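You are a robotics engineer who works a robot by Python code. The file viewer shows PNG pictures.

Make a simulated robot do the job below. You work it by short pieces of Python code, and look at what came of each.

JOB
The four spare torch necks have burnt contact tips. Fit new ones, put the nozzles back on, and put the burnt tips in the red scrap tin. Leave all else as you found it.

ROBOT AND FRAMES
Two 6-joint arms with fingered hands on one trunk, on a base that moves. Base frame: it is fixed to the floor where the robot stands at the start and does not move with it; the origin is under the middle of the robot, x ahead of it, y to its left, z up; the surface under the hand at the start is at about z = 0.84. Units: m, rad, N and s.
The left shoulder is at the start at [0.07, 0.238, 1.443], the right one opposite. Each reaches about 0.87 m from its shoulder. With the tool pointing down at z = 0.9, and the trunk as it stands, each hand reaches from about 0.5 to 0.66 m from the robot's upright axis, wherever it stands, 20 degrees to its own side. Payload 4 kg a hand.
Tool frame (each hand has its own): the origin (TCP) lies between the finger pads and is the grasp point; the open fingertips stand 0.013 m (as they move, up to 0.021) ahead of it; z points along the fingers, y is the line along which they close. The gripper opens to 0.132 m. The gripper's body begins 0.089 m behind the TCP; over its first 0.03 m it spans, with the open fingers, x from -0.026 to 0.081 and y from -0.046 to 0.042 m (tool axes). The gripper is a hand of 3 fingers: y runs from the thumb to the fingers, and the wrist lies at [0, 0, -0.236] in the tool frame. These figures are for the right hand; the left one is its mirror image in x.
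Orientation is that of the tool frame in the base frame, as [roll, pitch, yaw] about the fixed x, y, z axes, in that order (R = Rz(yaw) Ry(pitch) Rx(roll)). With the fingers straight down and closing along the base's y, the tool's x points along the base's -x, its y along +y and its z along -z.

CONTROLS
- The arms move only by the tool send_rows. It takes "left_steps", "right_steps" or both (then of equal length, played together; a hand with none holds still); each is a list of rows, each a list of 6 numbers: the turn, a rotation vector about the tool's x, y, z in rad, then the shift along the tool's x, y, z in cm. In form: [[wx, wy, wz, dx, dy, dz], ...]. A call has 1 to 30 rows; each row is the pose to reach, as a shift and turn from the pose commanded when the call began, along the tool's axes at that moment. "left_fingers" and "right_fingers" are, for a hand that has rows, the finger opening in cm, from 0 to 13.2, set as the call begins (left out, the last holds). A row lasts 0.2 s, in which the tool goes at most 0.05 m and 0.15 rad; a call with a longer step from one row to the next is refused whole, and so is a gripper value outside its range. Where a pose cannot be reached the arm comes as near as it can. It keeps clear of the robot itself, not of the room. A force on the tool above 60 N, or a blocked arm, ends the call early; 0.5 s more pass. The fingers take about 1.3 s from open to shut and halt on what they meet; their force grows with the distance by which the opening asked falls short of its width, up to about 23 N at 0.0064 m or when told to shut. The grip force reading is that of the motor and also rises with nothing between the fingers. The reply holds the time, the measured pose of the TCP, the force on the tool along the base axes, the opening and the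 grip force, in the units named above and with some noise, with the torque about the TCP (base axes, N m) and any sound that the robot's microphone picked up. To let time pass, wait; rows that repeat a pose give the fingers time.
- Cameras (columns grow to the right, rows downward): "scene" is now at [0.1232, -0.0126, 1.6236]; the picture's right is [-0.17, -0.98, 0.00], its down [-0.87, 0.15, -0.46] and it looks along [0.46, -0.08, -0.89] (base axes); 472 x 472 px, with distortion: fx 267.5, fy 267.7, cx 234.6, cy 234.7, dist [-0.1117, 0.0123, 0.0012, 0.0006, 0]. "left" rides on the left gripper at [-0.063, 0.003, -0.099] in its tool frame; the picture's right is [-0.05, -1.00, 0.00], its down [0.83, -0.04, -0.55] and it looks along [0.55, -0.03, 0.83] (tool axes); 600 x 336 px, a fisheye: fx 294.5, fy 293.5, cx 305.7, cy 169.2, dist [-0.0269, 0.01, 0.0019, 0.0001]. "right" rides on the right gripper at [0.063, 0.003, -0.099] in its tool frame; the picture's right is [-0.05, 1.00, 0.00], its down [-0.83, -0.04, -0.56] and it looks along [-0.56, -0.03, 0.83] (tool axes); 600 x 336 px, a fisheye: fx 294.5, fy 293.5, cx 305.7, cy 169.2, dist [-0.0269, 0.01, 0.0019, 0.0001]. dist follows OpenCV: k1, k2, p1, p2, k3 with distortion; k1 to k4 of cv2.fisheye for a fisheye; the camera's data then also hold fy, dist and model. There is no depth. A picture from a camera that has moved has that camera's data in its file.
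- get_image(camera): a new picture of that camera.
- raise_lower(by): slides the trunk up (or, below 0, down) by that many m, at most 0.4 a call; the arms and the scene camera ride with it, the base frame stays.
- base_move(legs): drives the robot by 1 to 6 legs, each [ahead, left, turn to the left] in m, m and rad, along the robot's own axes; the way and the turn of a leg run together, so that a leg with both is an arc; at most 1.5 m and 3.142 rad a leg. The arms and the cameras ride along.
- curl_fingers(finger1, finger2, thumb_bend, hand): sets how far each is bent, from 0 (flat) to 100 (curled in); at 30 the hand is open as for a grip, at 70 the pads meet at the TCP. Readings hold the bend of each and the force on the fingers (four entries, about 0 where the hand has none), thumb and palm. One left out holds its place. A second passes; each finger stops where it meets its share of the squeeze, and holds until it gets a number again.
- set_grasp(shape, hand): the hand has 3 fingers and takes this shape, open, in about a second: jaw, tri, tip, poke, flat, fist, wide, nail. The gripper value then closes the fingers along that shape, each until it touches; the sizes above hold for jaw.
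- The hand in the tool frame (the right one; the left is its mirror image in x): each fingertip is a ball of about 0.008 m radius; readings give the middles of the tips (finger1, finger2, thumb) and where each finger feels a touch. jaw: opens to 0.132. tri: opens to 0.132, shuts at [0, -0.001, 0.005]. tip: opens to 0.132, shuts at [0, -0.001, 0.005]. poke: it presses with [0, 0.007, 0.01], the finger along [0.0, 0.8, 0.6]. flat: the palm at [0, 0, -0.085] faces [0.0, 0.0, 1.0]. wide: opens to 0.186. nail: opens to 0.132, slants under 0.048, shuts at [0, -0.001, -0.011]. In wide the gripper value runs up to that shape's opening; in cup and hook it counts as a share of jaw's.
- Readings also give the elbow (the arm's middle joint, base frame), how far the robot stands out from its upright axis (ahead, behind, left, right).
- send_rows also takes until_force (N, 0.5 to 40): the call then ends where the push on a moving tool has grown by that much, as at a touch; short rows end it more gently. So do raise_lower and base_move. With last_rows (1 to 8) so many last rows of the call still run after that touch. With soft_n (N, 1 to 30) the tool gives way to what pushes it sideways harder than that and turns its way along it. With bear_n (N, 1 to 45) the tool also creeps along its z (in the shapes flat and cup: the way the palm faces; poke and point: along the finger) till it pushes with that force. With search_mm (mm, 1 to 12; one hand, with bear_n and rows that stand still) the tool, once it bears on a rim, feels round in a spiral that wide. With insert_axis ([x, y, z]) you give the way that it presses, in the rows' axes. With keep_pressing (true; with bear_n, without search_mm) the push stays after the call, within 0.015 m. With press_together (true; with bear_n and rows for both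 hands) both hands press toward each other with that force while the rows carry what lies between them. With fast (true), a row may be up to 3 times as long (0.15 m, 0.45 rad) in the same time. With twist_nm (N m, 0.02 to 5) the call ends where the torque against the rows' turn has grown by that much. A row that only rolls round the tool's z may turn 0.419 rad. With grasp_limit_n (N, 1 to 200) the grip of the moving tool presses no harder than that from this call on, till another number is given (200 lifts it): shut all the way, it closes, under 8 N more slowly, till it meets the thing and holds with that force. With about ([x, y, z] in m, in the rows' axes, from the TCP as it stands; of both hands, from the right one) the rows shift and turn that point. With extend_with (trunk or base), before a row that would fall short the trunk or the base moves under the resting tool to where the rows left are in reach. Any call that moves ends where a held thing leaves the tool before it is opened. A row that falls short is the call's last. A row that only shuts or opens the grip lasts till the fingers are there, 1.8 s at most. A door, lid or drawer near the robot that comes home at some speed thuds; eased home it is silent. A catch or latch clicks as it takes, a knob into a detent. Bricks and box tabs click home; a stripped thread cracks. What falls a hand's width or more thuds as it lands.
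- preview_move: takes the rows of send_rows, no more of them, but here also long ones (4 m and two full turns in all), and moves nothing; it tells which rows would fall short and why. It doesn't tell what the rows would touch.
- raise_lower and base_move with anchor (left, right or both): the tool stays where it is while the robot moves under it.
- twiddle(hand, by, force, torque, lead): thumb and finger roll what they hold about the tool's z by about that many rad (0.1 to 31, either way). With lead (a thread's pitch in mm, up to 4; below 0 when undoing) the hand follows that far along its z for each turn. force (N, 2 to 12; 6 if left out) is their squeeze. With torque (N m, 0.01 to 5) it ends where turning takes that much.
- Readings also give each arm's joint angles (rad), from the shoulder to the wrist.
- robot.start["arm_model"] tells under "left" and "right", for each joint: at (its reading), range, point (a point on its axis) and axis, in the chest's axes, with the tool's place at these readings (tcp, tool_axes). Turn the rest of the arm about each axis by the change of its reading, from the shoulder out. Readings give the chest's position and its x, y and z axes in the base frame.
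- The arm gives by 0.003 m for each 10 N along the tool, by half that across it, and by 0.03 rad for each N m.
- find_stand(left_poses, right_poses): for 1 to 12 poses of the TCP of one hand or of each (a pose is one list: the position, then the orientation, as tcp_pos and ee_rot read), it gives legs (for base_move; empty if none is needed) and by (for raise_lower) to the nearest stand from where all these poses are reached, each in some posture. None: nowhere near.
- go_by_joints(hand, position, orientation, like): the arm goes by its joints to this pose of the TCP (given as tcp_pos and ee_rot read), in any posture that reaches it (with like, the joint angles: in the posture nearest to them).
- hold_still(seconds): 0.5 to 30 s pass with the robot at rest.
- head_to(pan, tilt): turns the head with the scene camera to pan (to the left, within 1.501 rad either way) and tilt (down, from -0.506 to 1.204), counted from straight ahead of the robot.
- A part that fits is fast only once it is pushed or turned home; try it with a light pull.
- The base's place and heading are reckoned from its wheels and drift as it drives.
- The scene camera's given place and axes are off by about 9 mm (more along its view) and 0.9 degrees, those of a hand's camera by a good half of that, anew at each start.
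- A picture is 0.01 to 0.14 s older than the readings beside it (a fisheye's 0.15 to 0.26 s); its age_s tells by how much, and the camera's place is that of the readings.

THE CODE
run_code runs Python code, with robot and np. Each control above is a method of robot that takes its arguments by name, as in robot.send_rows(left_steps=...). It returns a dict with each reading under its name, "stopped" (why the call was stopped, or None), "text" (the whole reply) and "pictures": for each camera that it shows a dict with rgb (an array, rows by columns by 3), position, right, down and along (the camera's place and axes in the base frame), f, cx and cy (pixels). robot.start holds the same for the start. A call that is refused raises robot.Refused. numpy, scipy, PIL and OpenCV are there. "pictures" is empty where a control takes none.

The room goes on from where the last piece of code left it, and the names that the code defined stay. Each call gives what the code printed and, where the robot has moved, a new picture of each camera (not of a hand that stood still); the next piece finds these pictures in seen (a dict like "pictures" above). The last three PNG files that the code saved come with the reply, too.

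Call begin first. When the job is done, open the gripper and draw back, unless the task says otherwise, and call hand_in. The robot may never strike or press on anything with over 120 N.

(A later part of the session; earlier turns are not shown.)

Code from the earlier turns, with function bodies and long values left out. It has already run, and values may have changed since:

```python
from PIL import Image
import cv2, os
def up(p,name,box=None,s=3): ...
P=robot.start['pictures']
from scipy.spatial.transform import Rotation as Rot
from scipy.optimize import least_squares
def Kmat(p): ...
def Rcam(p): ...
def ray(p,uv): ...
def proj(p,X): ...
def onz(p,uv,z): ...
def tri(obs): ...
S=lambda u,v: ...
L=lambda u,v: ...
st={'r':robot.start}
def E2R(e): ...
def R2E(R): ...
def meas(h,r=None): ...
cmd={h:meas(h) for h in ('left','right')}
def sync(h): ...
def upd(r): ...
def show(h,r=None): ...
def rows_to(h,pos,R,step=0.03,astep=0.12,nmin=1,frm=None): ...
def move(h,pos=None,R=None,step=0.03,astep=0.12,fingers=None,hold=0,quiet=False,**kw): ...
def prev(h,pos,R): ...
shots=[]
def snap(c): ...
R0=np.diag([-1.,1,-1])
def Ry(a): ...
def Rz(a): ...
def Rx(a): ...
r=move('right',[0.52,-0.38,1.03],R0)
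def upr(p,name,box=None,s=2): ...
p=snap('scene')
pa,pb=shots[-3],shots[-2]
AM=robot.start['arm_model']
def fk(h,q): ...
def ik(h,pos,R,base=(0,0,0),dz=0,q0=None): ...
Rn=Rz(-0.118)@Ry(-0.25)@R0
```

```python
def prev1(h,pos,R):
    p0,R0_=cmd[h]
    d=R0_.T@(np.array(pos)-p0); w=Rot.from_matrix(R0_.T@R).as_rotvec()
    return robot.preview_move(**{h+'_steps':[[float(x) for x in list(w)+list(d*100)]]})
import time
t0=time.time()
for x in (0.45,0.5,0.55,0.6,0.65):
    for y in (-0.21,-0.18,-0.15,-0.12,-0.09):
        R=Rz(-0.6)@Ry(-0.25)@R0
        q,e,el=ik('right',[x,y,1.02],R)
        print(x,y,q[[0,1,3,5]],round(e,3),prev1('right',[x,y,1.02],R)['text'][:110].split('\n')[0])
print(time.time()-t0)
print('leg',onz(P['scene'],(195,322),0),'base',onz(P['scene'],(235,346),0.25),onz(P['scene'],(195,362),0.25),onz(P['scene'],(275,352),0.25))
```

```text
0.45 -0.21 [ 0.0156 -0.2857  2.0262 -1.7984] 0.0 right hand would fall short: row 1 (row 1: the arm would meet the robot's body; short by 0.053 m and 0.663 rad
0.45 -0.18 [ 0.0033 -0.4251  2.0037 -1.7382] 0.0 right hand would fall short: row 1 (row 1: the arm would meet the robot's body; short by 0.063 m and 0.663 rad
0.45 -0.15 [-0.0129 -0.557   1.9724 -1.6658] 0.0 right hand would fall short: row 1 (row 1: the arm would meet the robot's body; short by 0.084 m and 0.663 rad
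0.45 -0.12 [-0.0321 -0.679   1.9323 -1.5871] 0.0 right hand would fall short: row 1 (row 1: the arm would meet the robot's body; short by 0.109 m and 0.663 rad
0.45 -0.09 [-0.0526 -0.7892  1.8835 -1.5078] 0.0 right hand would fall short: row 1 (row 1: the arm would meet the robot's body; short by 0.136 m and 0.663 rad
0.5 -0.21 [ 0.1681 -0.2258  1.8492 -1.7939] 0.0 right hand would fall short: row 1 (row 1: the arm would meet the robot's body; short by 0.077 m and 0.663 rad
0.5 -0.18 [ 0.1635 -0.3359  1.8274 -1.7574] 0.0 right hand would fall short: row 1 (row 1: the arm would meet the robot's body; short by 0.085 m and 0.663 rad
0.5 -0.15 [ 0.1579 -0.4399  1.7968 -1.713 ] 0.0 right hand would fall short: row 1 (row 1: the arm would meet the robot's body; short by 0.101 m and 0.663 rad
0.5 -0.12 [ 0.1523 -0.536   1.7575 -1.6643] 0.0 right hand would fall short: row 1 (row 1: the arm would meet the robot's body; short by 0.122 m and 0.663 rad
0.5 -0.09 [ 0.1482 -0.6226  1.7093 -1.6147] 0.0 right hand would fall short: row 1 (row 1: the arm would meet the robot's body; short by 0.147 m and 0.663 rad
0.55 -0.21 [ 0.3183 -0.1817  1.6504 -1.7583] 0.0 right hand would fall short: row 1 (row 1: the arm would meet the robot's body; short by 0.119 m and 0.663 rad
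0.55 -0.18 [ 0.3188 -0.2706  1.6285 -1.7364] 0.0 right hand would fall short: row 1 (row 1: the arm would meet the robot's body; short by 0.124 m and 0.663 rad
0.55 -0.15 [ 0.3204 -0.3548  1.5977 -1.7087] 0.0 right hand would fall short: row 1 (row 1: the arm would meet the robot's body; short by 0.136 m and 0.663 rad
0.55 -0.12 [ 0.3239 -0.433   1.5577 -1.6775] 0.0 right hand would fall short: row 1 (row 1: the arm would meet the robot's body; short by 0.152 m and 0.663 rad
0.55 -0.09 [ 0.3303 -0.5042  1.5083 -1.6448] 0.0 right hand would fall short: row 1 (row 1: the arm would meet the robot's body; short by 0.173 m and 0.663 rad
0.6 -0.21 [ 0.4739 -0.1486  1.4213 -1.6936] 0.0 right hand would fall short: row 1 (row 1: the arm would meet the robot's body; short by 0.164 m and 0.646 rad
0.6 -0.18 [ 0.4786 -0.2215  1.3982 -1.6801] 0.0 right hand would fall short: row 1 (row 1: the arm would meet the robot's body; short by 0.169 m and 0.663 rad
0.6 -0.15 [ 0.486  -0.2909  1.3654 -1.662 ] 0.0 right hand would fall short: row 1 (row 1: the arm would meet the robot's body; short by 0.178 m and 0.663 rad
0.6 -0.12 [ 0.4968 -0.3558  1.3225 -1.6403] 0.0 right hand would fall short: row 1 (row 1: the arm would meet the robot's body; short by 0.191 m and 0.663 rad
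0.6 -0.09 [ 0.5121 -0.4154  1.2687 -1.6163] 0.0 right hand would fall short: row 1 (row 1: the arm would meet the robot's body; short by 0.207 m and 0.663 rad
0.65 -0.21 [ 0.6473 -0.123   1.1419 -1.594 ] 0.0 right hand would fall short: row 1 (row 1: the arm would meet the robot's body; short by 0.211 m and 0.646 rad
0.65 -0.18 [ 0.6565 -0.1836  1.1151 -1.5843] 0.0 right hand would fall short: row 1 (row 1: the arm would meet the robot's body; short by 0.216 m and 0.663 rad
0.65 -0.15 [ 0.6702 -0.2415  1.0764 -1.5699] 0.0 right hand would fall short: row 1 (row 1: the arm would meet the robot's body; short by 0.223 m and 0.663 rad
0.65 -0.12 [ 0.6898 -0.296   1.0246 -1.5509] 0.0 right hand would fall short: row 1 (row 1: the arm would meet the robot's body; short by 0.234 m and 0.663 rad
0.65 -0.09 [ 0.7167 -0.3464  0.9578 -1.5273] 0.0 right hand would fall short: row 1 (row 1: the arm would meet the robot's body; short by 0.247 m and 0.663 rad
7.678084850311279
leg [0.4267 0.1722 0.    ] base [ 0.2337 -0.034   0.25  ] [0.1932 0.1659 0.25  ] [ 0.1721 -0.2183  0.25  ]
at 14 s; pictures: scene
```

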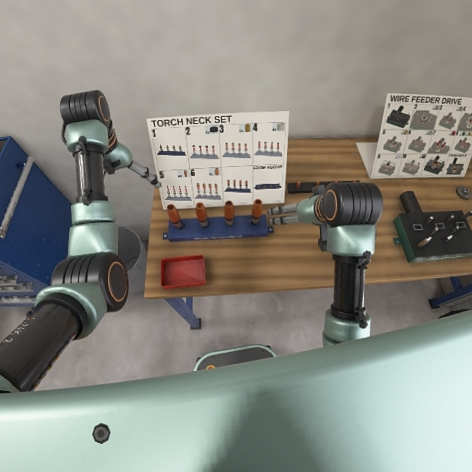

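```python
move('right',[0.50,-0.36,1.06],Ry(-0.3)@R0)
for x in (0.45,0.5,0.55,0.6,0.65):
    for y in (-0.27,-0.24,-0.21,-0.18,-0.15,-0.12):
        R=Rz(-0.6)@Ry(-0.25)@R0
        q,e,el=ik('right',[x,y,1.02],R)
        print(x,y,q[[0,1,3,5]],round(e,3),prev1('right',[x,y,1.02],R)['text'][:110].split('\n')[0][10:])
```

```text
t=15.4 right pos [ 0.5002 -0.3603  1.0589] rot [3.135 0.305 3.135] F [0.0, 0.3, 0.5] T [-0.02, 0.01, -0.02] w 0.1318 gf 0.1 ff [0.1, 0.1, 0.1, 0.0, 0.1, 0.0] stop None
0.45 -0.27 [ 0.0256  0.0059  2.0438 -1.8617] 0.0 is in reach
0.45 -0.24 [ 0.0232 -0.1411  2.0396 -1.841 ] 0.0 is in reach
0.45 -0.21 [ 0.0156 -0.2857  2.0262 -1.7984] 0.0  would fall short: row 1 (row 1: the arm would meet the robot's body; short by 0.022 m and 0.087 rad
0.45 -0.18 [ 0.0033 -0.4251  2.0037 -1.7382] 0.0  would fall short: row 1 (row 1: the arm would meet the robot's body; short by 0.051 m and 0.157 rad
0.45 -0.15 [-0.0129 -0.557   1.9724 -1.6658] 0.0  would fall short: row 1 (row 1: the arm would meet the robot's body; short by 0.078 m and 0.227 rad
0.45 -0.12 [-0.0321 -0.679   1.9323 -1.5871] 0.0  would fall short: row 1 (row 1: the arm would meet the robot's body; short by 0.107 m and 0.262 rad
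0.5 -0.27 [ 0.1721  0.0047  1.8662 -1.8308] 0.0 is in reach
0.5 -0.24 [ 0.1711 -0.1116  1.8621 -1.8192] 0.0 is in reach
0.5 -0.21 [ 0.1681 -0.2258  1.8492 -1.7939] 0.0  would fall short: row 1 (row 1: the arm would meet the robot's body; short by 0.014 m and 0.052 rad
0.5 -0.18 [ 0.1635 -0.3359  1.8274 -1.7574] 0.0  would fall short: row 1 (row 1: the arm would meet the robot's body; short by 0.043 m and 0.14 rad;
0.5 -0.15 [ 0.1579 -0.4399  1.7968 -1.713 ] 0.0  would fall short: row 1 (row 1: the arm would meet the robot's body; short by 0.071 m and 0.209 rad
0.5 -0.12 [ 0.1523 -0.536   1.7575 -1.6643] 0.0  would fall short: row 1 (row 1: the arm would meet the robot's body; short by 0.1 m and 0.244 rad; 
0.55 -0.27 [ 0.3181  0.0038  1.6674 -1.7785] 0.0 is in reach
0.55 -0.24 [ 0.3182 -0.0898  1.6633 -1.7728] 0.0 is in reach
0.55 -0.21 [ 0.3183 -0.1817  1.6504 -1.7583] 0.0  would fall short: row 1 (row 1: the arm would meet the robot's body; short by 0.004 m and 0.017 rad
0.55 -0.18 [ 0.3188 -0.2706  1.6285 -1.7364] 0.0  would fall short: row 1 (row 1: the arm would meet the robot's body; short by 0.036 m and 0.122 rad
0.55 -0.15 [ 0.3204 -0.3548  1.5977 -1.7087] 0.0  would fall short: row 1 (row 1: the arm would meet the robot's body; short by 0.068 m and 0.192 rad
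0.55 -0.12 [ 0.3239 -0.433   1.5577 -1.6775] 0.0  would fall short: row 1 (row 1: the arm would meet the robot's body; short by 0.096 m and 0.244 rad
0.6 -0.27 [ 0.4705  0.0031  1.4392 -1.7033] 0.0 is in reach
0.6 -0.24 [ 0.4713 -0.0733  1.4349 -1.7016] 0.0 is in reach
0.6 -0.21 [ 0.4739 -0.1486  1.4213 -1.6936] 0.0 is in reach
0.6 -0.18 [ 0.4786 -0.2215  1.3982 -1.6801] 0.0 is in reach
0.6 -0.15 [ 0.486  -0.2909  1.3654 -1.662 ] 0.0  would fall short: row 1 (row 1: the arm would meet the robot's body; short by 0.053 m and 0.14 rad;
0.6 -0.12 [ 0.4968 -0.3558  1.3225 -1.6403] 0.0  would fall short: row 1 (row 1: the arm would meet the robot's body; short by 0.089 m and 0.209 rad
0.65 -0.27 [ 0.6406  0.0026  1.1625 -1.5976] 0.0 is in reach
0.65 -0.24 [ 0.6422 -0.0607  1.1576 -1.5985] 0.0 is in reach
0.65 -0.21 [ 0.6473 -0.123   1.1419 -1.594 ] 0.0 is in reach
0.65 -0.18 [ 0.6565 -0.1836  1.1151 -1.5843] 0.0 is in reach
0.65 -0.15 [ 0.6702 -0.2415  1.0764 -1.5699] 0.0 is in reach
0.65 -0.12 [ 0.6898 -0.296   1.0246 -1.5509] 0.0  would fall short: row 1 (row 1: the arm would meet the robot's body; short by 0.037 m and 0.087 rad
at 15 s; pictures: scene, right
```

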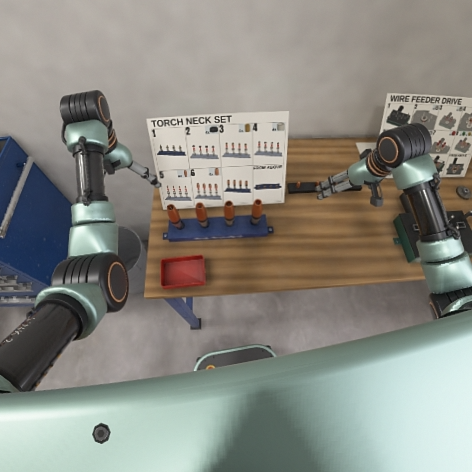

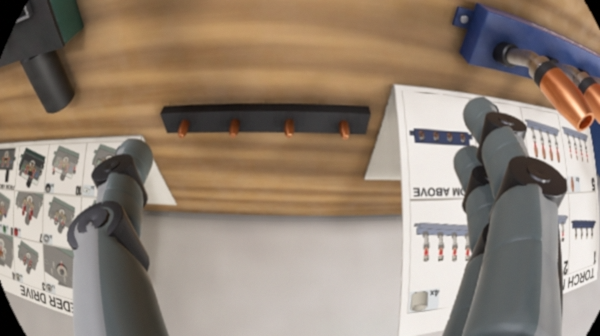

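```python
p7=[s for s in shots if s['cam']=='right'][1]
print('card top right',tri([(P['scene'],S(795,100)),(p7,(599-810/2.5,335-108/2.5))]))
views=[([0.50,-0.36,1.06],0,0.3,0),([0.50,-0.45,1.02],0.6,0.35,0),([0.47,-0.40,1.00],1.0,0.5,0),([0.50,-0.33,1.00],0.3,0.6,0),
       ([0.46,-0.30,0.98],0.0,0.3,0),([0.52,-0.36,1.0],-0.6,0.4,0),([0.53,-0.45,1.0],-0.5,0.6,0),([0.55,-0.43,0.97],0,0.0,0),([0.54,-0.42,1.10],0,0.6,0.4),([0.54,-0.42,1.08],0.3,0.5,-0.4)]
cal=[]
for pos,yaw,tilt,roll in views:
    R=Rz(yaw)@Ry(-tilt)@R0@Rz(roll)
    q,e,el=ik('right',pos,R)
    ok=e<1e-4 and q[1]>-0.1 and abs(q[5])<1.98
    print(pos,q,ok)
```

```text
card top right (array([ 0.7791, -0.284 ,  1.1061]), [[-2.6, 0.8], [-5.0, 1.8]])
[0.5, -0.36, 1.06] [ 0.1244  0.5522  0.      1.9328  0.5489 -1.7073 -1.3821] True
[0.5, -0.45, 1.02] [ 0.0695  0.8534  0.      1.5883  1.0499 -1.3632 -2.1698] True
[0.47, -0.4, 1.0] [-0.0426  0.8627  0.      1.5988  1.2905 -1.2801 -2.6178] True
[0.5, -0.33, 1.0] [-0.1606  0.5941  0.      1.9266  0.6564 -1.112  -1.6833] True
[0.46, -0.3, 0.98] [-0.0648  0.2873  0.      1.9667  0.2685 -1.5897 -1.4612] True
[0.52, -0.36, 1.0] [ 0.1131  0.2643  0.      1.8043  0.0366 -1.5897 -0.9507] True
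[0.53, -0.45, 1.0] [-0.0178  0.5538  0.      1.7756  0.2133 -1.2377 -0.9306] True
[0.55, -0.43, 0.97] [ 0.5023  0.4167  0.      1.139   0.3644 -1.6755 -1.7419] True
[0.54, -0.42, 1.1] [-0.0057  0.8969  0.      1.9361  0.7561 -1.2173 -0.8687] True
[0.54, -0.42, 1.08] [ 0.0847  0.862   0.      1.7723  0.9575 -1.2926 -2.1168] True
at 15 s; pictures: none, as the robot has not moved
```

```python
def still(s=0.5): return upd(robot.hold_still(seconds=s))
for pos,yaw,tilt,roll in views:
    R=Rz(yaw)@Ry(-tilt)@R0@Rz(roll)
    move('right',pos,R,quiet=True); still()
    cal.append(snap('right'))
show('right')
def sheet(ps,name,cols=2,s=1.0,rot=False,box=None):
    ims=[Image.fromarray(p['rgb'] if isinstance(p,dict) else p) for p in ps]
    if box: ims=[i.crop(box) for i in ims]
    ims=[i.resize((int(i.width*s),int(i.height*s)),Image.BICUBIC) for i in ims]
    if rot: ims=[i.rotate(180) for i in ims]
    w,h=ims[0].size; rows=(len(ims)+cols-1)//cols
    o=Image.new('RGB',(w*cols,h*rows))
    for k,i in enumerate(ims): o.paste(i,(w*(k%cols),h*(k//cols)))
    o.save(name)
sheet(cal,'a.png',3,0.9)
for p in cal:
    t,R=p['tool']; print(R.T@(p['position']-t),Rot.from_matrix(R.T@Rcam(p)).as_rotvec())
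```

```text
t=36.1 right pos [ 0.5398 -0.4219  1.0785] rot [-2.934  0.459 -2.393] F [0.3, -0.5, 0.2] T [0.0, 0.02, 0.0] w 0.1318 gf 0.1 ff [0.0, 0.1, 0.0, 0.1, 0.0, 0.0] stop None
[ 0.0617  0.003  -0.0991] [-0.4503 -0.4749  1.5719]
[ 0.0635  0.0033 -0.0991] [-0.4494 -0.4772  1.5708]
[ 0.0636  0.0018 -0.0989] [-0.452  -0.4755  1.5719]
[ 0.063   0.0039 -0.0986] [-0.4486 -0.4763  1.5712]
[ 0.0634  0.0033 -0.0978] [-0.4498 -0.4749  1.5721]
[ 0.0636  0.0035 -0.0979] [-0.452  -0.477   1.5727]
[ 0.064   0.0023 -0.0982] [-0.4512 -0.4768  1.57  ]
[ 0.0637  0.0036 -0.0984] [-0.4514 -0.4753  1.571 ]
[ 0.0632  0.0033 -0.0981] [-0.4514 -0.4762  1.5701]
[ 0.0633  0.0037 -0.0981] [-0.4502 -0.478   1.5726]
at 36 s; pictures: scene, right, a.png
```

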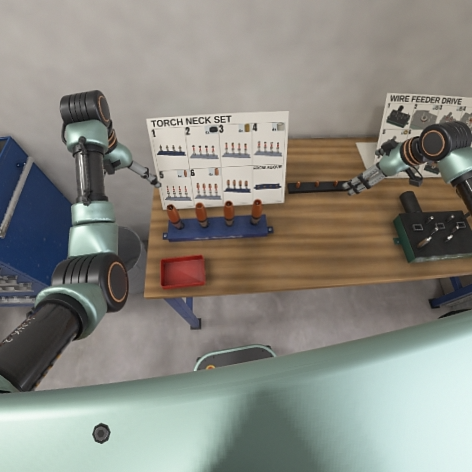

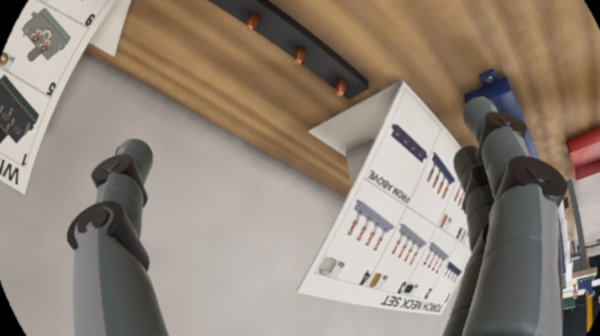

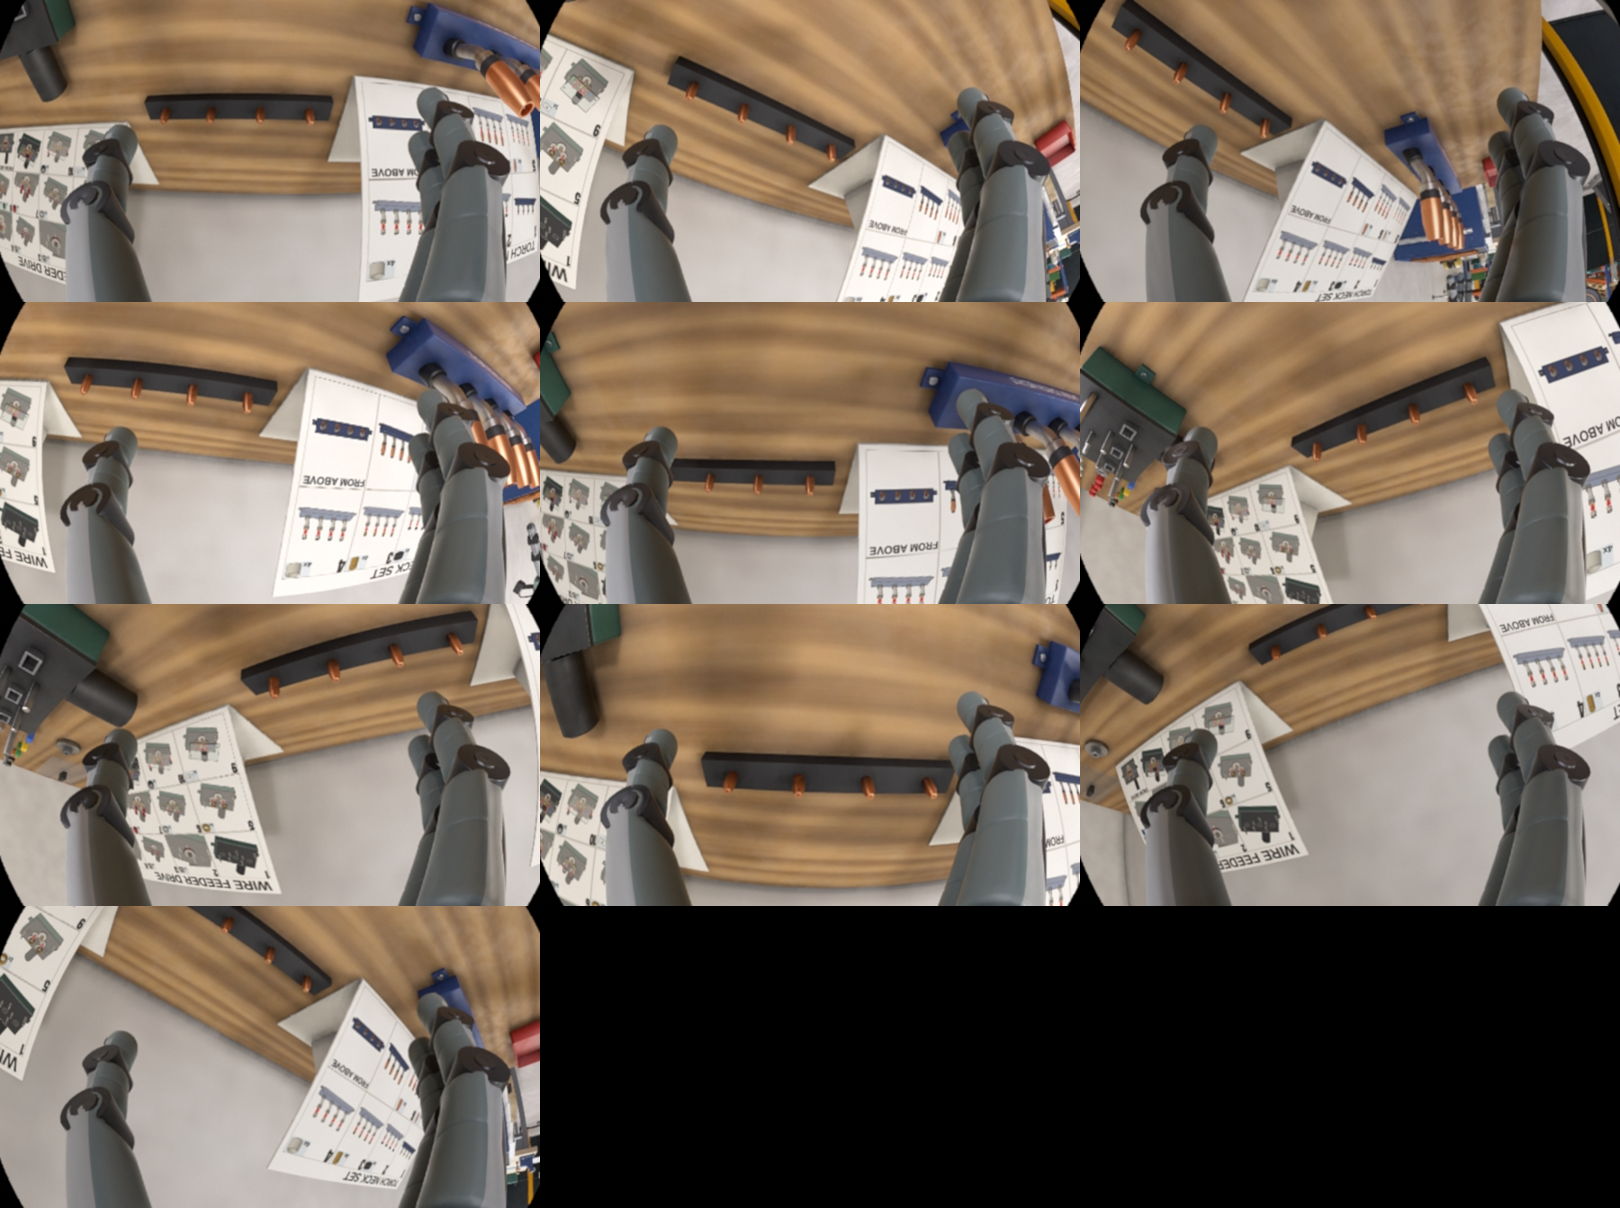

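```python
for i in range(4):
    p=snap('right'); t,R=p['tool']; print(t,R2E(R),p['position'],R.T@(p['position']-t),Rot.from_matrix(R.T@Rcam(p)).as_rotvec())
G=np.array([cv2.cvtColor(p['rgb'],cv2.COLOR_RGB2GRAY) for p in cal]).astype(float)
mask=np.full((336,600),255,np.uint8)
cv2.fillPoly(mask,[np.array([(60,336),(60,210),(95,150),(135,130),(160,145),(155,260),(175,336)])],0)
cv2.fillPoly(mask,[np.array([(435,336),(448,140),(458,95),(490,90),(530,115),(572,170),(570,336)])],0)
yy,xx=np.mgrid[:336,:600]; mask[np.hypot(xx-305.7,yy-169.2)>300]=0
sift=cv2.SIFT_create(contrastThreshold=0.02)
def feats(p):
    g=cv2.cvtColor(p['rgb'],cv2.COLOR_RGB2GRAY)
    k,d=sift.detectAndCompute(g,mask)
    return np.array([x.pt for x in k])-0.25,d
F=[feats(p) for p in cal]; print([len(f[0]) for f in F])
def matches(ps,F,tol=8):
    M=[]; bf=cv2.BFMatcher()
    for i in range(len(ps)):
        for j in range(i+1,len(ps)):
            for a,b in bf.knnMatch(F[i][1],F[j][1],k=2):
                if a.distance<0.75*b.distance:
                    ua,ub=F[i][0][a.queryIdx],F[j][0][a.trainIdx]
                    X,e=tri([(ps[i],ua),(ps[j],ub)])
                    if np.abs(e).max()<tol and 0.8<X[2]<1.15 and 0.3<X[0]<1.0: M.append((i,a.queryIdx,j,a.trainIdx))
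    return M
M=matches(cal,F); print(len(M))
def tracks(M):
    par={}
    def find(x):
        while par.setdefault(x,x)!=x: x=par[x]
        return x
    for i,a,j,b in M: par[find((i,a))]=find((j,b))
    T={}
    for x in list(par): T.setdefault(find(x),[]).append(x)
    return [t for t in T.values() if len(set(i for i,_ in t))==len(t)]
T=[t for t in tracks(M) if len(t)>=3]; print(len(T),np.bincount([len(t) for t in T]))
```

```text
[ 0.5398 -0.4219  1.0785] [-2.934  0.459 -2.393] [ 0.4511 -0.4718  1.1358] [ 0.0633  0.0037 -0.0981] [-0.4502 -0.478   1.5726]
[ 0.5398 -0.4219  1.0785] [-2.934  0.459 -2.393] [ 0.4511 -0.4718  1.1358] [ 0.0633  0.0037 -0.0981] [-0.4502 -0.478   1.5726]
[ 0.5398 -0.4219  1.0785] [-2.934  0.459 -2.393] [ 0.4511 -0.4718  1.1358] [ 0.0633  0.0037 -0.0981] [-0.4502 -0.478   1.5726]
[ 0.5398 -0.4219  1.0785] [-2.934  0.459 -2.393] [ 0.4511 -0.4718  1.1358] [ 0.0633  0.0037 -0.0981] [-0.4502 -0.478   1.5726]
[514, 569, 662, 654, 403, 593, 692, 235, 599, 514]
2555
331 [  0   0   0 175  81  54  15   5   0   1]
at 36 s; pictures: none, as the robot has not moved
```

```python
for i in range(4):
    still(); p=snap('right'); t,R=p['tool']; print(t,R2E(R),p['position'],R.T@(p['position']-t),Rot.from_matrix(R.T@Rcam(p)).as_rotvec())
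print(robot.get_image(camera='right').keys())
def fish(c,p):
    r=np.hypot(c[:,0],c[:,1]); t=np.arctan2(r,c[:,2]); k=p['dist']
    td=t*(1+k[0]*t**2+k[1]*t**4+k[2]*t**6+k[3]*t**8)
    return np.stack([p['cx']+p['f']*td*c[:,0]/r,p['cy']+p['fy']*td*c[:,1]/r],1)
Rtc0=Rot.from_rotvec([-0.4507,-0.4762,1.5714]).as_matrix(); ttc0=np.array([0.0632,0.0032,-0.0985])
def ba(ps,F,T,mode):
    if mode=='cam': Cs=np.array([p['position'] for p in ps]); Rs=np.array([Rcam(p) for p in ps])
    else: Cs=np.array([p['tool'][0]+p['tool'][1]@ttc0 for p in ps]); Rs=np.array([p['tool'][1]@Rtc0 for p in ps])
    ci=np.array([i for t in T for i,a in t]); pi=np.array([k for k,t in enumerate(T) for _ in t]); uv=np.array([F[i][0][a] for t in T for i,a in t])
    dc=np.array([Rcam(ps[i]).T@ray(ps[i],u)[1] for i,u in zip(ci,uv)])
    def res(x,ret=False):
        dR=Rot.from_rotvec(x[:3]).as_matrix(); R=Rs@dR; C=Cs+Rs@x[3:6]
        d=np.einsum('nij,nj->ni',R[ci],dc); Mx=np.eye(3)-d[:,:,None]*d[:,None,:]
        A=np.zeros((len(T),3,3)); b=np.zeros((len(T),3))
        np.add.at(A,pi,Mx); np.add.at(b,pi,np.einsum('nij,nj->ni',Mx,C[ci]))
        X=np.linalg.solve(A,b[...,None])[...,0]
        c=np.einsum('nji,nj->ni',R[ci],X[pi]-C[ci])
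        e=fish(c,ps[0])-uv
        return (X,e) if ret else e.ravel()
    s=least_squares(res,np.zeros(6),loss='cauchy',f_scale=0.5,x_scale=[.01]*3+[.003]*3)
    X,e=res(s.x,True)
    print(mode,s.x,'median',np.median(np.linalg.norm(e,axis=1)),'init',np.median(np.linalg.norm(res(np.zeros(6),True)[1],axis=1)))
    print([np.round(np.median(e[ci==i],0),2).tolist() for i in range(len(ps))])
    return s.x,X
xc,Xc=ba(cal,F,T,'cam'); xt,Xt=ba(cal,F,T,'tool')
```

```text
[ 0.5399 -0.4218  1.0785] [-2.931  0.46  -2.395] [ 0.4511 -0.4717  1.1358] [ 0.0633  0.0032 -0.0982] [-0.4531 -0.4745  1.5726]
[ 0.54   -0.4218  1.0785] [-2.931  0.46  -2.395] [ 0.4512 -0.4717  1.1358] [ 0.0633  0.0032 -0.0982] [-0.453  -0.4745  1.5726]
[ 0.54   -0.4218  1.0785] [-2.931  0.46  -2.395] [ 0.4512 -0.4717  1.1358] [ 0.0633  0.0032 -0.0982] [-0.453  -0.4744  1.5726]
[ 0.54   -0.4218  1.0785] [-2.931  0.46  -2.395] [ 0.4511 -0.4717  1.1358] [ 0.0634  0.0033 -0.0982] [-0.4529 -0.4744  1.5726]
dict_keys(['stopped', 'text', 'taken', 'pictures'])
cam [0.0041 0.0002 0.0043 0.0018 0.004  0.0102] median 0.47044956617944295 init 1.7769997944983051
[[-0.13, -0.15], [-0.03, 0.02], [0.56, -0.48], [-0.13, 0.17], [0.49, -0.02], [-0.1, 0.4], [0.17, -0.13], [-0.15, 0.15], [-0.14, -0.13], [-0.31, 0.24]]
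tool [0.0045 0.002  0.0033 0.001  0.0037 0.0105] median 0.4700771391193884 init 1.8455504602738757
[[0.04, 0.29], [0.01, 0.1], [0.11, -0.34], [-0.04, 0.16], [0.27, -0.44], [-0.2, 0.4], [-0.09, -0.21], [0.1, -0.05], [0.21, -0.28], [-0.14, 0.01]]
at 38 s; pictures: scene
```

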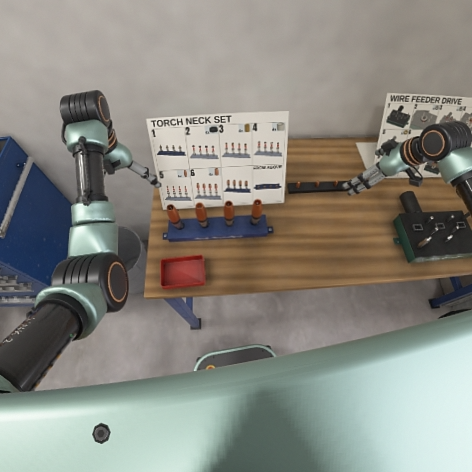

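```python
def ba2(ps,F,T,x0,sp=0.0006,sr=0.002):
    n=len(ps)
    C1=np.array([p['position'] for p in ps]); R1=np.array([Rcam(p) for p in ps])
    C2=np.array([p['tool'][0]+p['tool'][1]@ttc0 for p in ps]); R2=np.array([p['tool'][1]@Rtc0 for p in ps])
    dr=Rot.from_matrix(R1.transpose(0,2,1)@R2).as_rotvec()
    Cs=(C1+C2)/2; Rs=R1@Rot.from_rotvec(dr/2).as_matrix()
    ci=np.array([i for t in T for i,a in t]); pi=np.array([k for k,t in enumerate(T) for _ in t]); uv=np.array([F[i][0][a] for t in T for i,a in t])
    dc=np.array([Rcam(ps[i]).T@ray(ps[i],u)[1] for i,u in zip(ci,uv)])
    def res(x,ret=False):
        v=x[6:].reshape(n,6)
        R=Rs@Rot.from_rotvec(v[:,:3]).as_matrix()@Rot.from_rotvec(x[:3]).as_matrix(); C=Cs+Rs@x[3:6]+v[:,3:]
        d=np.einsum('nij,nj->ni',R[ci],dc); Mx=np.eye(3)-d[:,:,None]*d[:,None,:]
        A=np.zeros((len(T),3,3)); b=np.zeros((len(T),3))
        np.add.at(A,pi,Mx); np.add.at(b,pi,np.einsum('nij,nj->ni',Mx,C[ci]))
        X=np.linalg.solve(A,b[...,None])[...,0]
        e=fish(np.einsum('nji,nj->ni',R[ci],X[pi]-C[ci]),ps[0])-uv
        if ret: return X,e
        return np.r_[e.ravel(),0.35*(v[:,:3]/sr).ravel(),0.35*(v[:,3:]/sp).ravel()]
    s=least_squares(res,np.r_[x0,np.zeros(6*n)],loss='soft_l1',f_scale=0.5,x_scale=0.001)
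    X,e=res(s.x,True); v=s.x[6:].reshape(n,6)
    print(s.x[:6],np.median(np.linalg.norm(e,axis=1)),'sd',0.35*np.sqrt(np.diag(np.linalg.inv(s.jac.T@s.jac)))[:6])
    print(np.c_[v[:,3:],(C2-C1)/2]*1000); print(np.c_[v[:,:3],dr/2]*1000)
    return s.x[:6],X
xa,Xa=ba2(cal,F,T,(xc+xt)/2)
ttc=ttc0+Rtc0@xa[3:]; Rtc=Rtc0@Rot.from_rotvec(xa[:3]).as_matrix(); print(ttc)
def toolcam(p,ttc=ttc,Rtc=Rtc): return {**p,'position':ttc,'right':Rtc[:,0],'down':Rtc[:,1],'along':Rtc[:,2]}
from PIL import ImageDraw
def view(p,name,box=None,s=3,pts=(),circ=(),lines=(),grid=0):
    box=box or (0,0,p['rgb'].shape[1],p['rgb'].shape[0])
    im=Image.fromarray(p['rgb']).crop(box); im=im.resize((int(im.width*s),int(im.height*s)),Image.BICUBIC)
    d=ImageDraw.Draw(im); f=lambda u:((u[0]+.5-box[0])*s,(u[1]+.5-box[1])*s)
    for u in pts:
        x,y=f(u); d.line([x-5,y,x+5,y],fill=(0,255,0)); d.line([x,y-5,x,y+5],fill=(0,255,0))
    for u,r_ in circ:
        x,y=f(u); d.ellipse([x-r_*s,y-r_*s,x+r_*s,y+r_*s],outline=(0,255,0))
    for l in lines: d.line([f(u) for u in l],fill=(0,255,255))
    if grid:
        for u in range((box[0]//grid+1)*grid,box[2],grid): x,_=f((u,0)); d.line([x,0,x,8],fill=(255,255,0)); d.text((x+2,8),str(u),fill=(255,255,0))
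        for u in range((box[1]//grid+1)*grid,box[3],grid): _,y=f((0,u)); d.line([0,y,8,y],fill=(255,255,0)); d.text((10,y-5),str(u),fill=(255,255,0))
    if name: im.save(name)
    return im
p=cal[8]; tc=toolcam(p)
view(p,'a.png',None,2.5,circ=[(proj(tc,x),294*0.008/np.linalg.norm(x-ttc)) for x in p['tips']])
```

```text
[-0.0032  0.0047 -0.0031  0.0003  0.0014  0.0055] 0.33654503983058026 sd [0.002  0.0027 0.0025 0.0008 0.0012 0.0011]
[[ -0.7958   1.1762  -1.9136  -0.6245   0.1215  -0.5033]
 [ -0.2051  -0.1576  -3.0453   0.2321   0.1232  -0.2138]
 [ 20.1828 -17.3649  -4.9722  -0.4522   0.5939  -0.0851]
 [ -0.1233   0.5822   1.5928   0.0449  -0.3762  -0.1126]
 [  0.3359   0.0931  -0.5875   0.0159  -0.0273   0.3536]
 [ -0.5319  -2.9343   0.5746  -0.0237  -0.1533   0.3646]
 [  0.3248  -0.2408   1.4896   0.4382   0.2802   0.3561]
 [  0.3833  -1.4359   1.3146   0.2515  -0.176    0.0384]
 [  0.2616   1.5522  -0.3233  -0.1157  -0.055    0.1557]
 [ -1.3038   1.9461   0.7086   0.0841  -0.18     0.2584]]
[[-2.974  -3.4454 -1.0657 -0.5797 -0.2056 -0.2141]
 [-4.6504  2.4153 -7.4078 -0.05    0.5858  0.5137]
 [-7.3815 78.7438  3.7699  0.1532 -0.5169 -0.4328]
 [ 3.5523  1.6759 -0.7129 -0.6112  0.603   0.373 ]
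 [ 4.5601 -1.1811 -0.9741 -0.7192 -0.0396 -0.2643]
 [-0.2179 -0.2754  1.571   0.5931  0.0703 -0.7839]
 [ 0.2327 -2.0876  2.0572  0.4207 -0.1491  0.6093]
 [ 6.4063  0.4018  0.3009 -0.0699 -0.5304  0.0697]
 [-1.7636 -1.772   2.3591  0.2748 -0.3911  0.4926]
 [ 1.7235  0.2197 -3.0014  0.3731  0.8976 -0.444 ]]
[ 0.059   0.0033 -0.0947]
at 38 s; pictures: a.png
```

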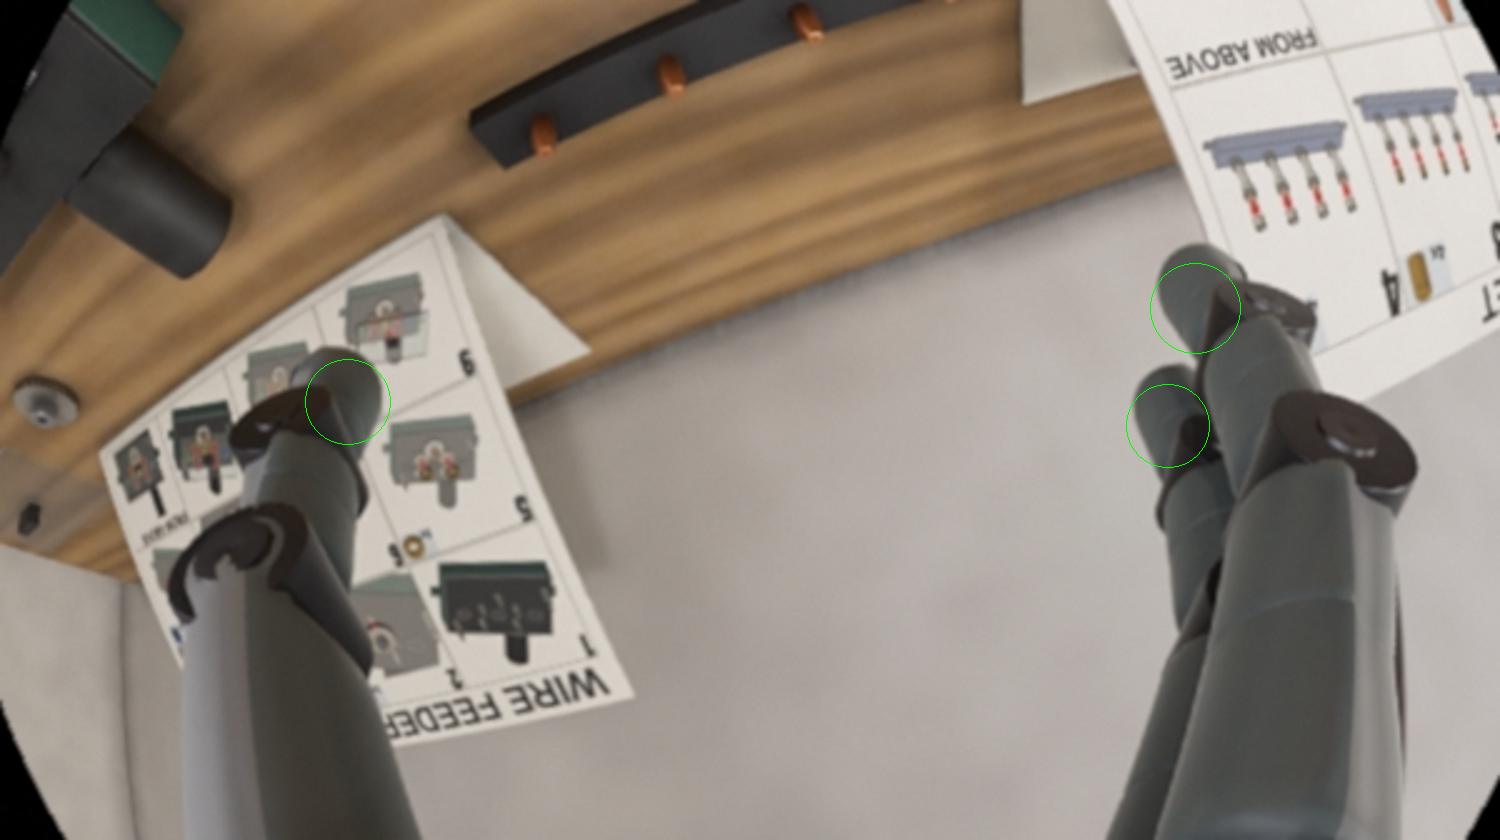

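```python
def mkcam(p,x):
    C1=np.array(p['position']); R1=Rcam(p)
    C2=p['tool'][0]+p['tool'][1]@ttc0; R2=p['tool'][1]@Rtc0
    R=R1@Rot.from_rotvec(Rot.from_matrix(R1.T@R2).as_rotvec()/2).as_matrix()
    C=(C1+C2)/2+R@x[3:6]; R=R@Rot.from_rotvec(x[:3]).as_matrix()
    return {**p,'position':C,'right':R[:,0],'down':R[:,1],'along':R[:,2]}
cc=[mkcam(p,(xc+xt)/2) for p in cal]
T2=[]
for t in tracks(M):
    X,e=tri([(cc[i],F[i][0][a]) for i,a in t])
    if len(t)>=3 and np.abs(e).max()<1.5: T2.append(t)
print(len(T2),np.bincount([i for t in T2 for i,a in t]))
xc,_=ba(cal,F,T2,'cam'); xt,_=ba(cal,F,T2,'tool')
import inspect
_ls=least_squares
def least_squares(f,x,**k):
    if k.get('loss')=='soft_l1': k['loss']='linear'
    return _ls(f,x,**k)
xa,Xa=ba2(cal,F,T2,(xc+xt)/2)
least_squares=_ls
ttc=ttc0+Rtc0@xa[3:]; Rtc=Rtc0@Rot.from_rotvec(xa[:3]).as_matrix(); print(ttc)
tc=toolcam(p,ttc,Rtc)
view(p,'a.png',None,2.5,circ=[(proj(tc,x),294*0.008/np.linalg.norm(x-ttc)) for x in p['tips']])
```

```text
289 [ 98 118  78 153  88 125 139  50 132 112]
cam [ 0.0043 -0.      0.0045  0.0018  0.004   0.0103] median 0.430939915544254 init 1.6615259159590212
[[-0.14, -0.15], [-0.03, -0.05], [0.56, -0.46], [-0.14, 0.12], [0.49, -0.01], [-0.09, 0.41], [0.15, -0.12], [-0.14, 0.15], [-0.14, -0.14], [-0.35, 0.25]]
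tool [0.0047 0.0016 0.0034 0.0011 0.0037 0.0106] median 0.42474777380486745 init 1.7408465754705649
[[0.03, 0.3], [0.02, 0.09], [0.11, -0.33], [-0.05, 0.13], [0.28, -0.45], [-0.23, 0.39], [-0.1, -0.2], [0.14, -0.06], [0.21, -0.28], [-0.18, 0.03]]
[0.0024 0.0013 0.0028 0.0018 0.0037 0.0088] 0.20522511531576557 sd [0.0014 0.0023 0.0019 0.0005 0.0009 0.0008]
[[-0.0205  0.1539  0.1058 -0.6245  0.1215 -0.5033]
 [ 0.6944 -0.3624 -0.5661  0.2321  0.1232 -0.2138]
 [-0.6548 -0.1958 -0.3367 -0.4522  0.5939 -0.0851]
 [ 0.2219  0.0633  0.7836  0.0449 -0.3762 -0.1126]
 [ 0.5854  0.4082  0.0268  0.0159 -0.0273  0.3536]
 [-0.2436 -0.5427  0.5286 -0.0237 -0.1533  0.3646]
 [-0.4146  0.2109 -0.4318  0.4382  0.2802  0.3561]
 [-0.264   0.4949 -0.2097  0.2515 -0.176   0.0384]
 [ 0.1744  0.1192 -0.3145 -0.1157 -0.055   0.1557]
 [-0.0786 -0.3494  0.414   0.0841 -0.18    0.2584]]
[[-0.0702 -0.7792 -0.2625 -0.5797 -0.2056 -0.2141]
 [-0.3597  1.3395 -1.2666 -0.05    0.5858  0.5137]
 [ 1.705   1.859  -1.1781  0.1532 -0.5169 -0.4328]
 [ 0.8903  0.3734  0.255  -0.6112  0.603   0.373 ]
 [ 2.6331  0.5028  0.2666 -0.7192 -0.0396 -0.2643]
 [-0.4538 -1.09    0.1543  0.5931  0.0703 -0.7839]
 [-1.699  -0.735   0.3189  0.4207 -0.1491  0.6093]
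 [-1.2503 -1.0965  0.9015 -0.0699 -0.5304  0.0697]
 [ 0.0014 -0.0401  1.2215  0.2748 -0.3911  0.4926]
 [-1.3967 -0.334  -0.4106  0.3731  0.8976 -0.444 ]]
[ 0.0552  0.0045 -0.0932]
at 38 s; pictures: a.png
```

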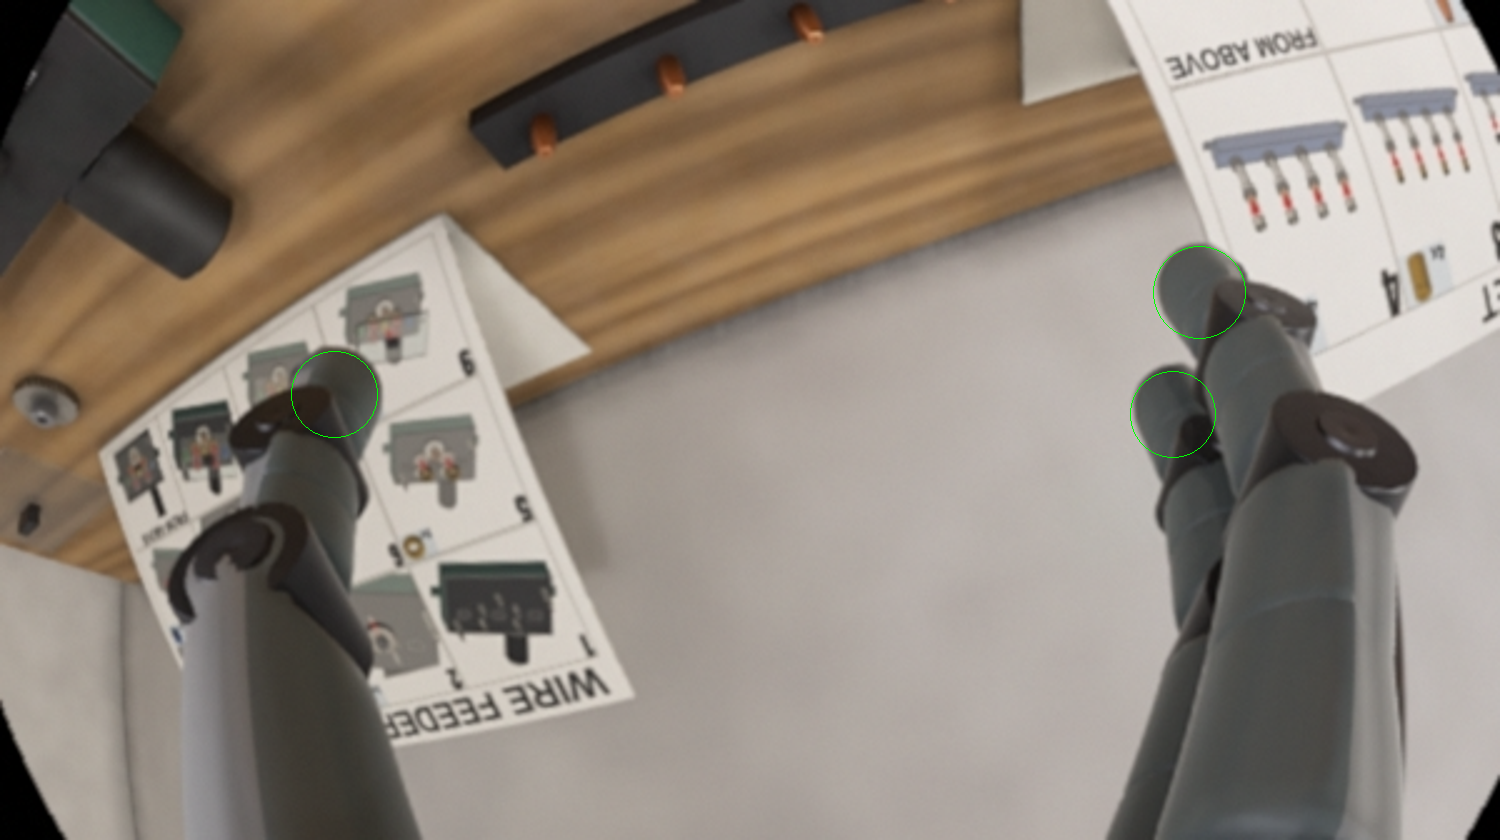

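```python
XA=xa.copy()
def C(p): return mkcam(p,XA)
cc=[C(p) for p in cal]
# copper blobs of the new tips
def blobs(p,box):
    a=p['rgb'].astype(float); m=(a[...,0]>1.55*a[...,1])&(a[...,0]>70)
    return m
X0=[np.array([0.655-0.0083*i,-0.32-0.07*i,0.87]) for i in range(4)]
ims=[]
for k in (0,1,3,5,6,7):
    u=proj(cc[k],X0[1]); b=(int(u[0])-40,int(u[1])-40,int(u[0])+40,int(u[1])+40)
    ims.append(np.array(view(cc[k],None,b,6,pts=[u],grid=10)))
sheet(ims,'a.png',3)
view(cc[2],'b.png',(320,110,460,290),6,grid=10)
view(C(p7),'c.png',(320,0,600,180),5,grid=10)
```

```text
at 38 s; pictures: a.png, b.png, c.png
```

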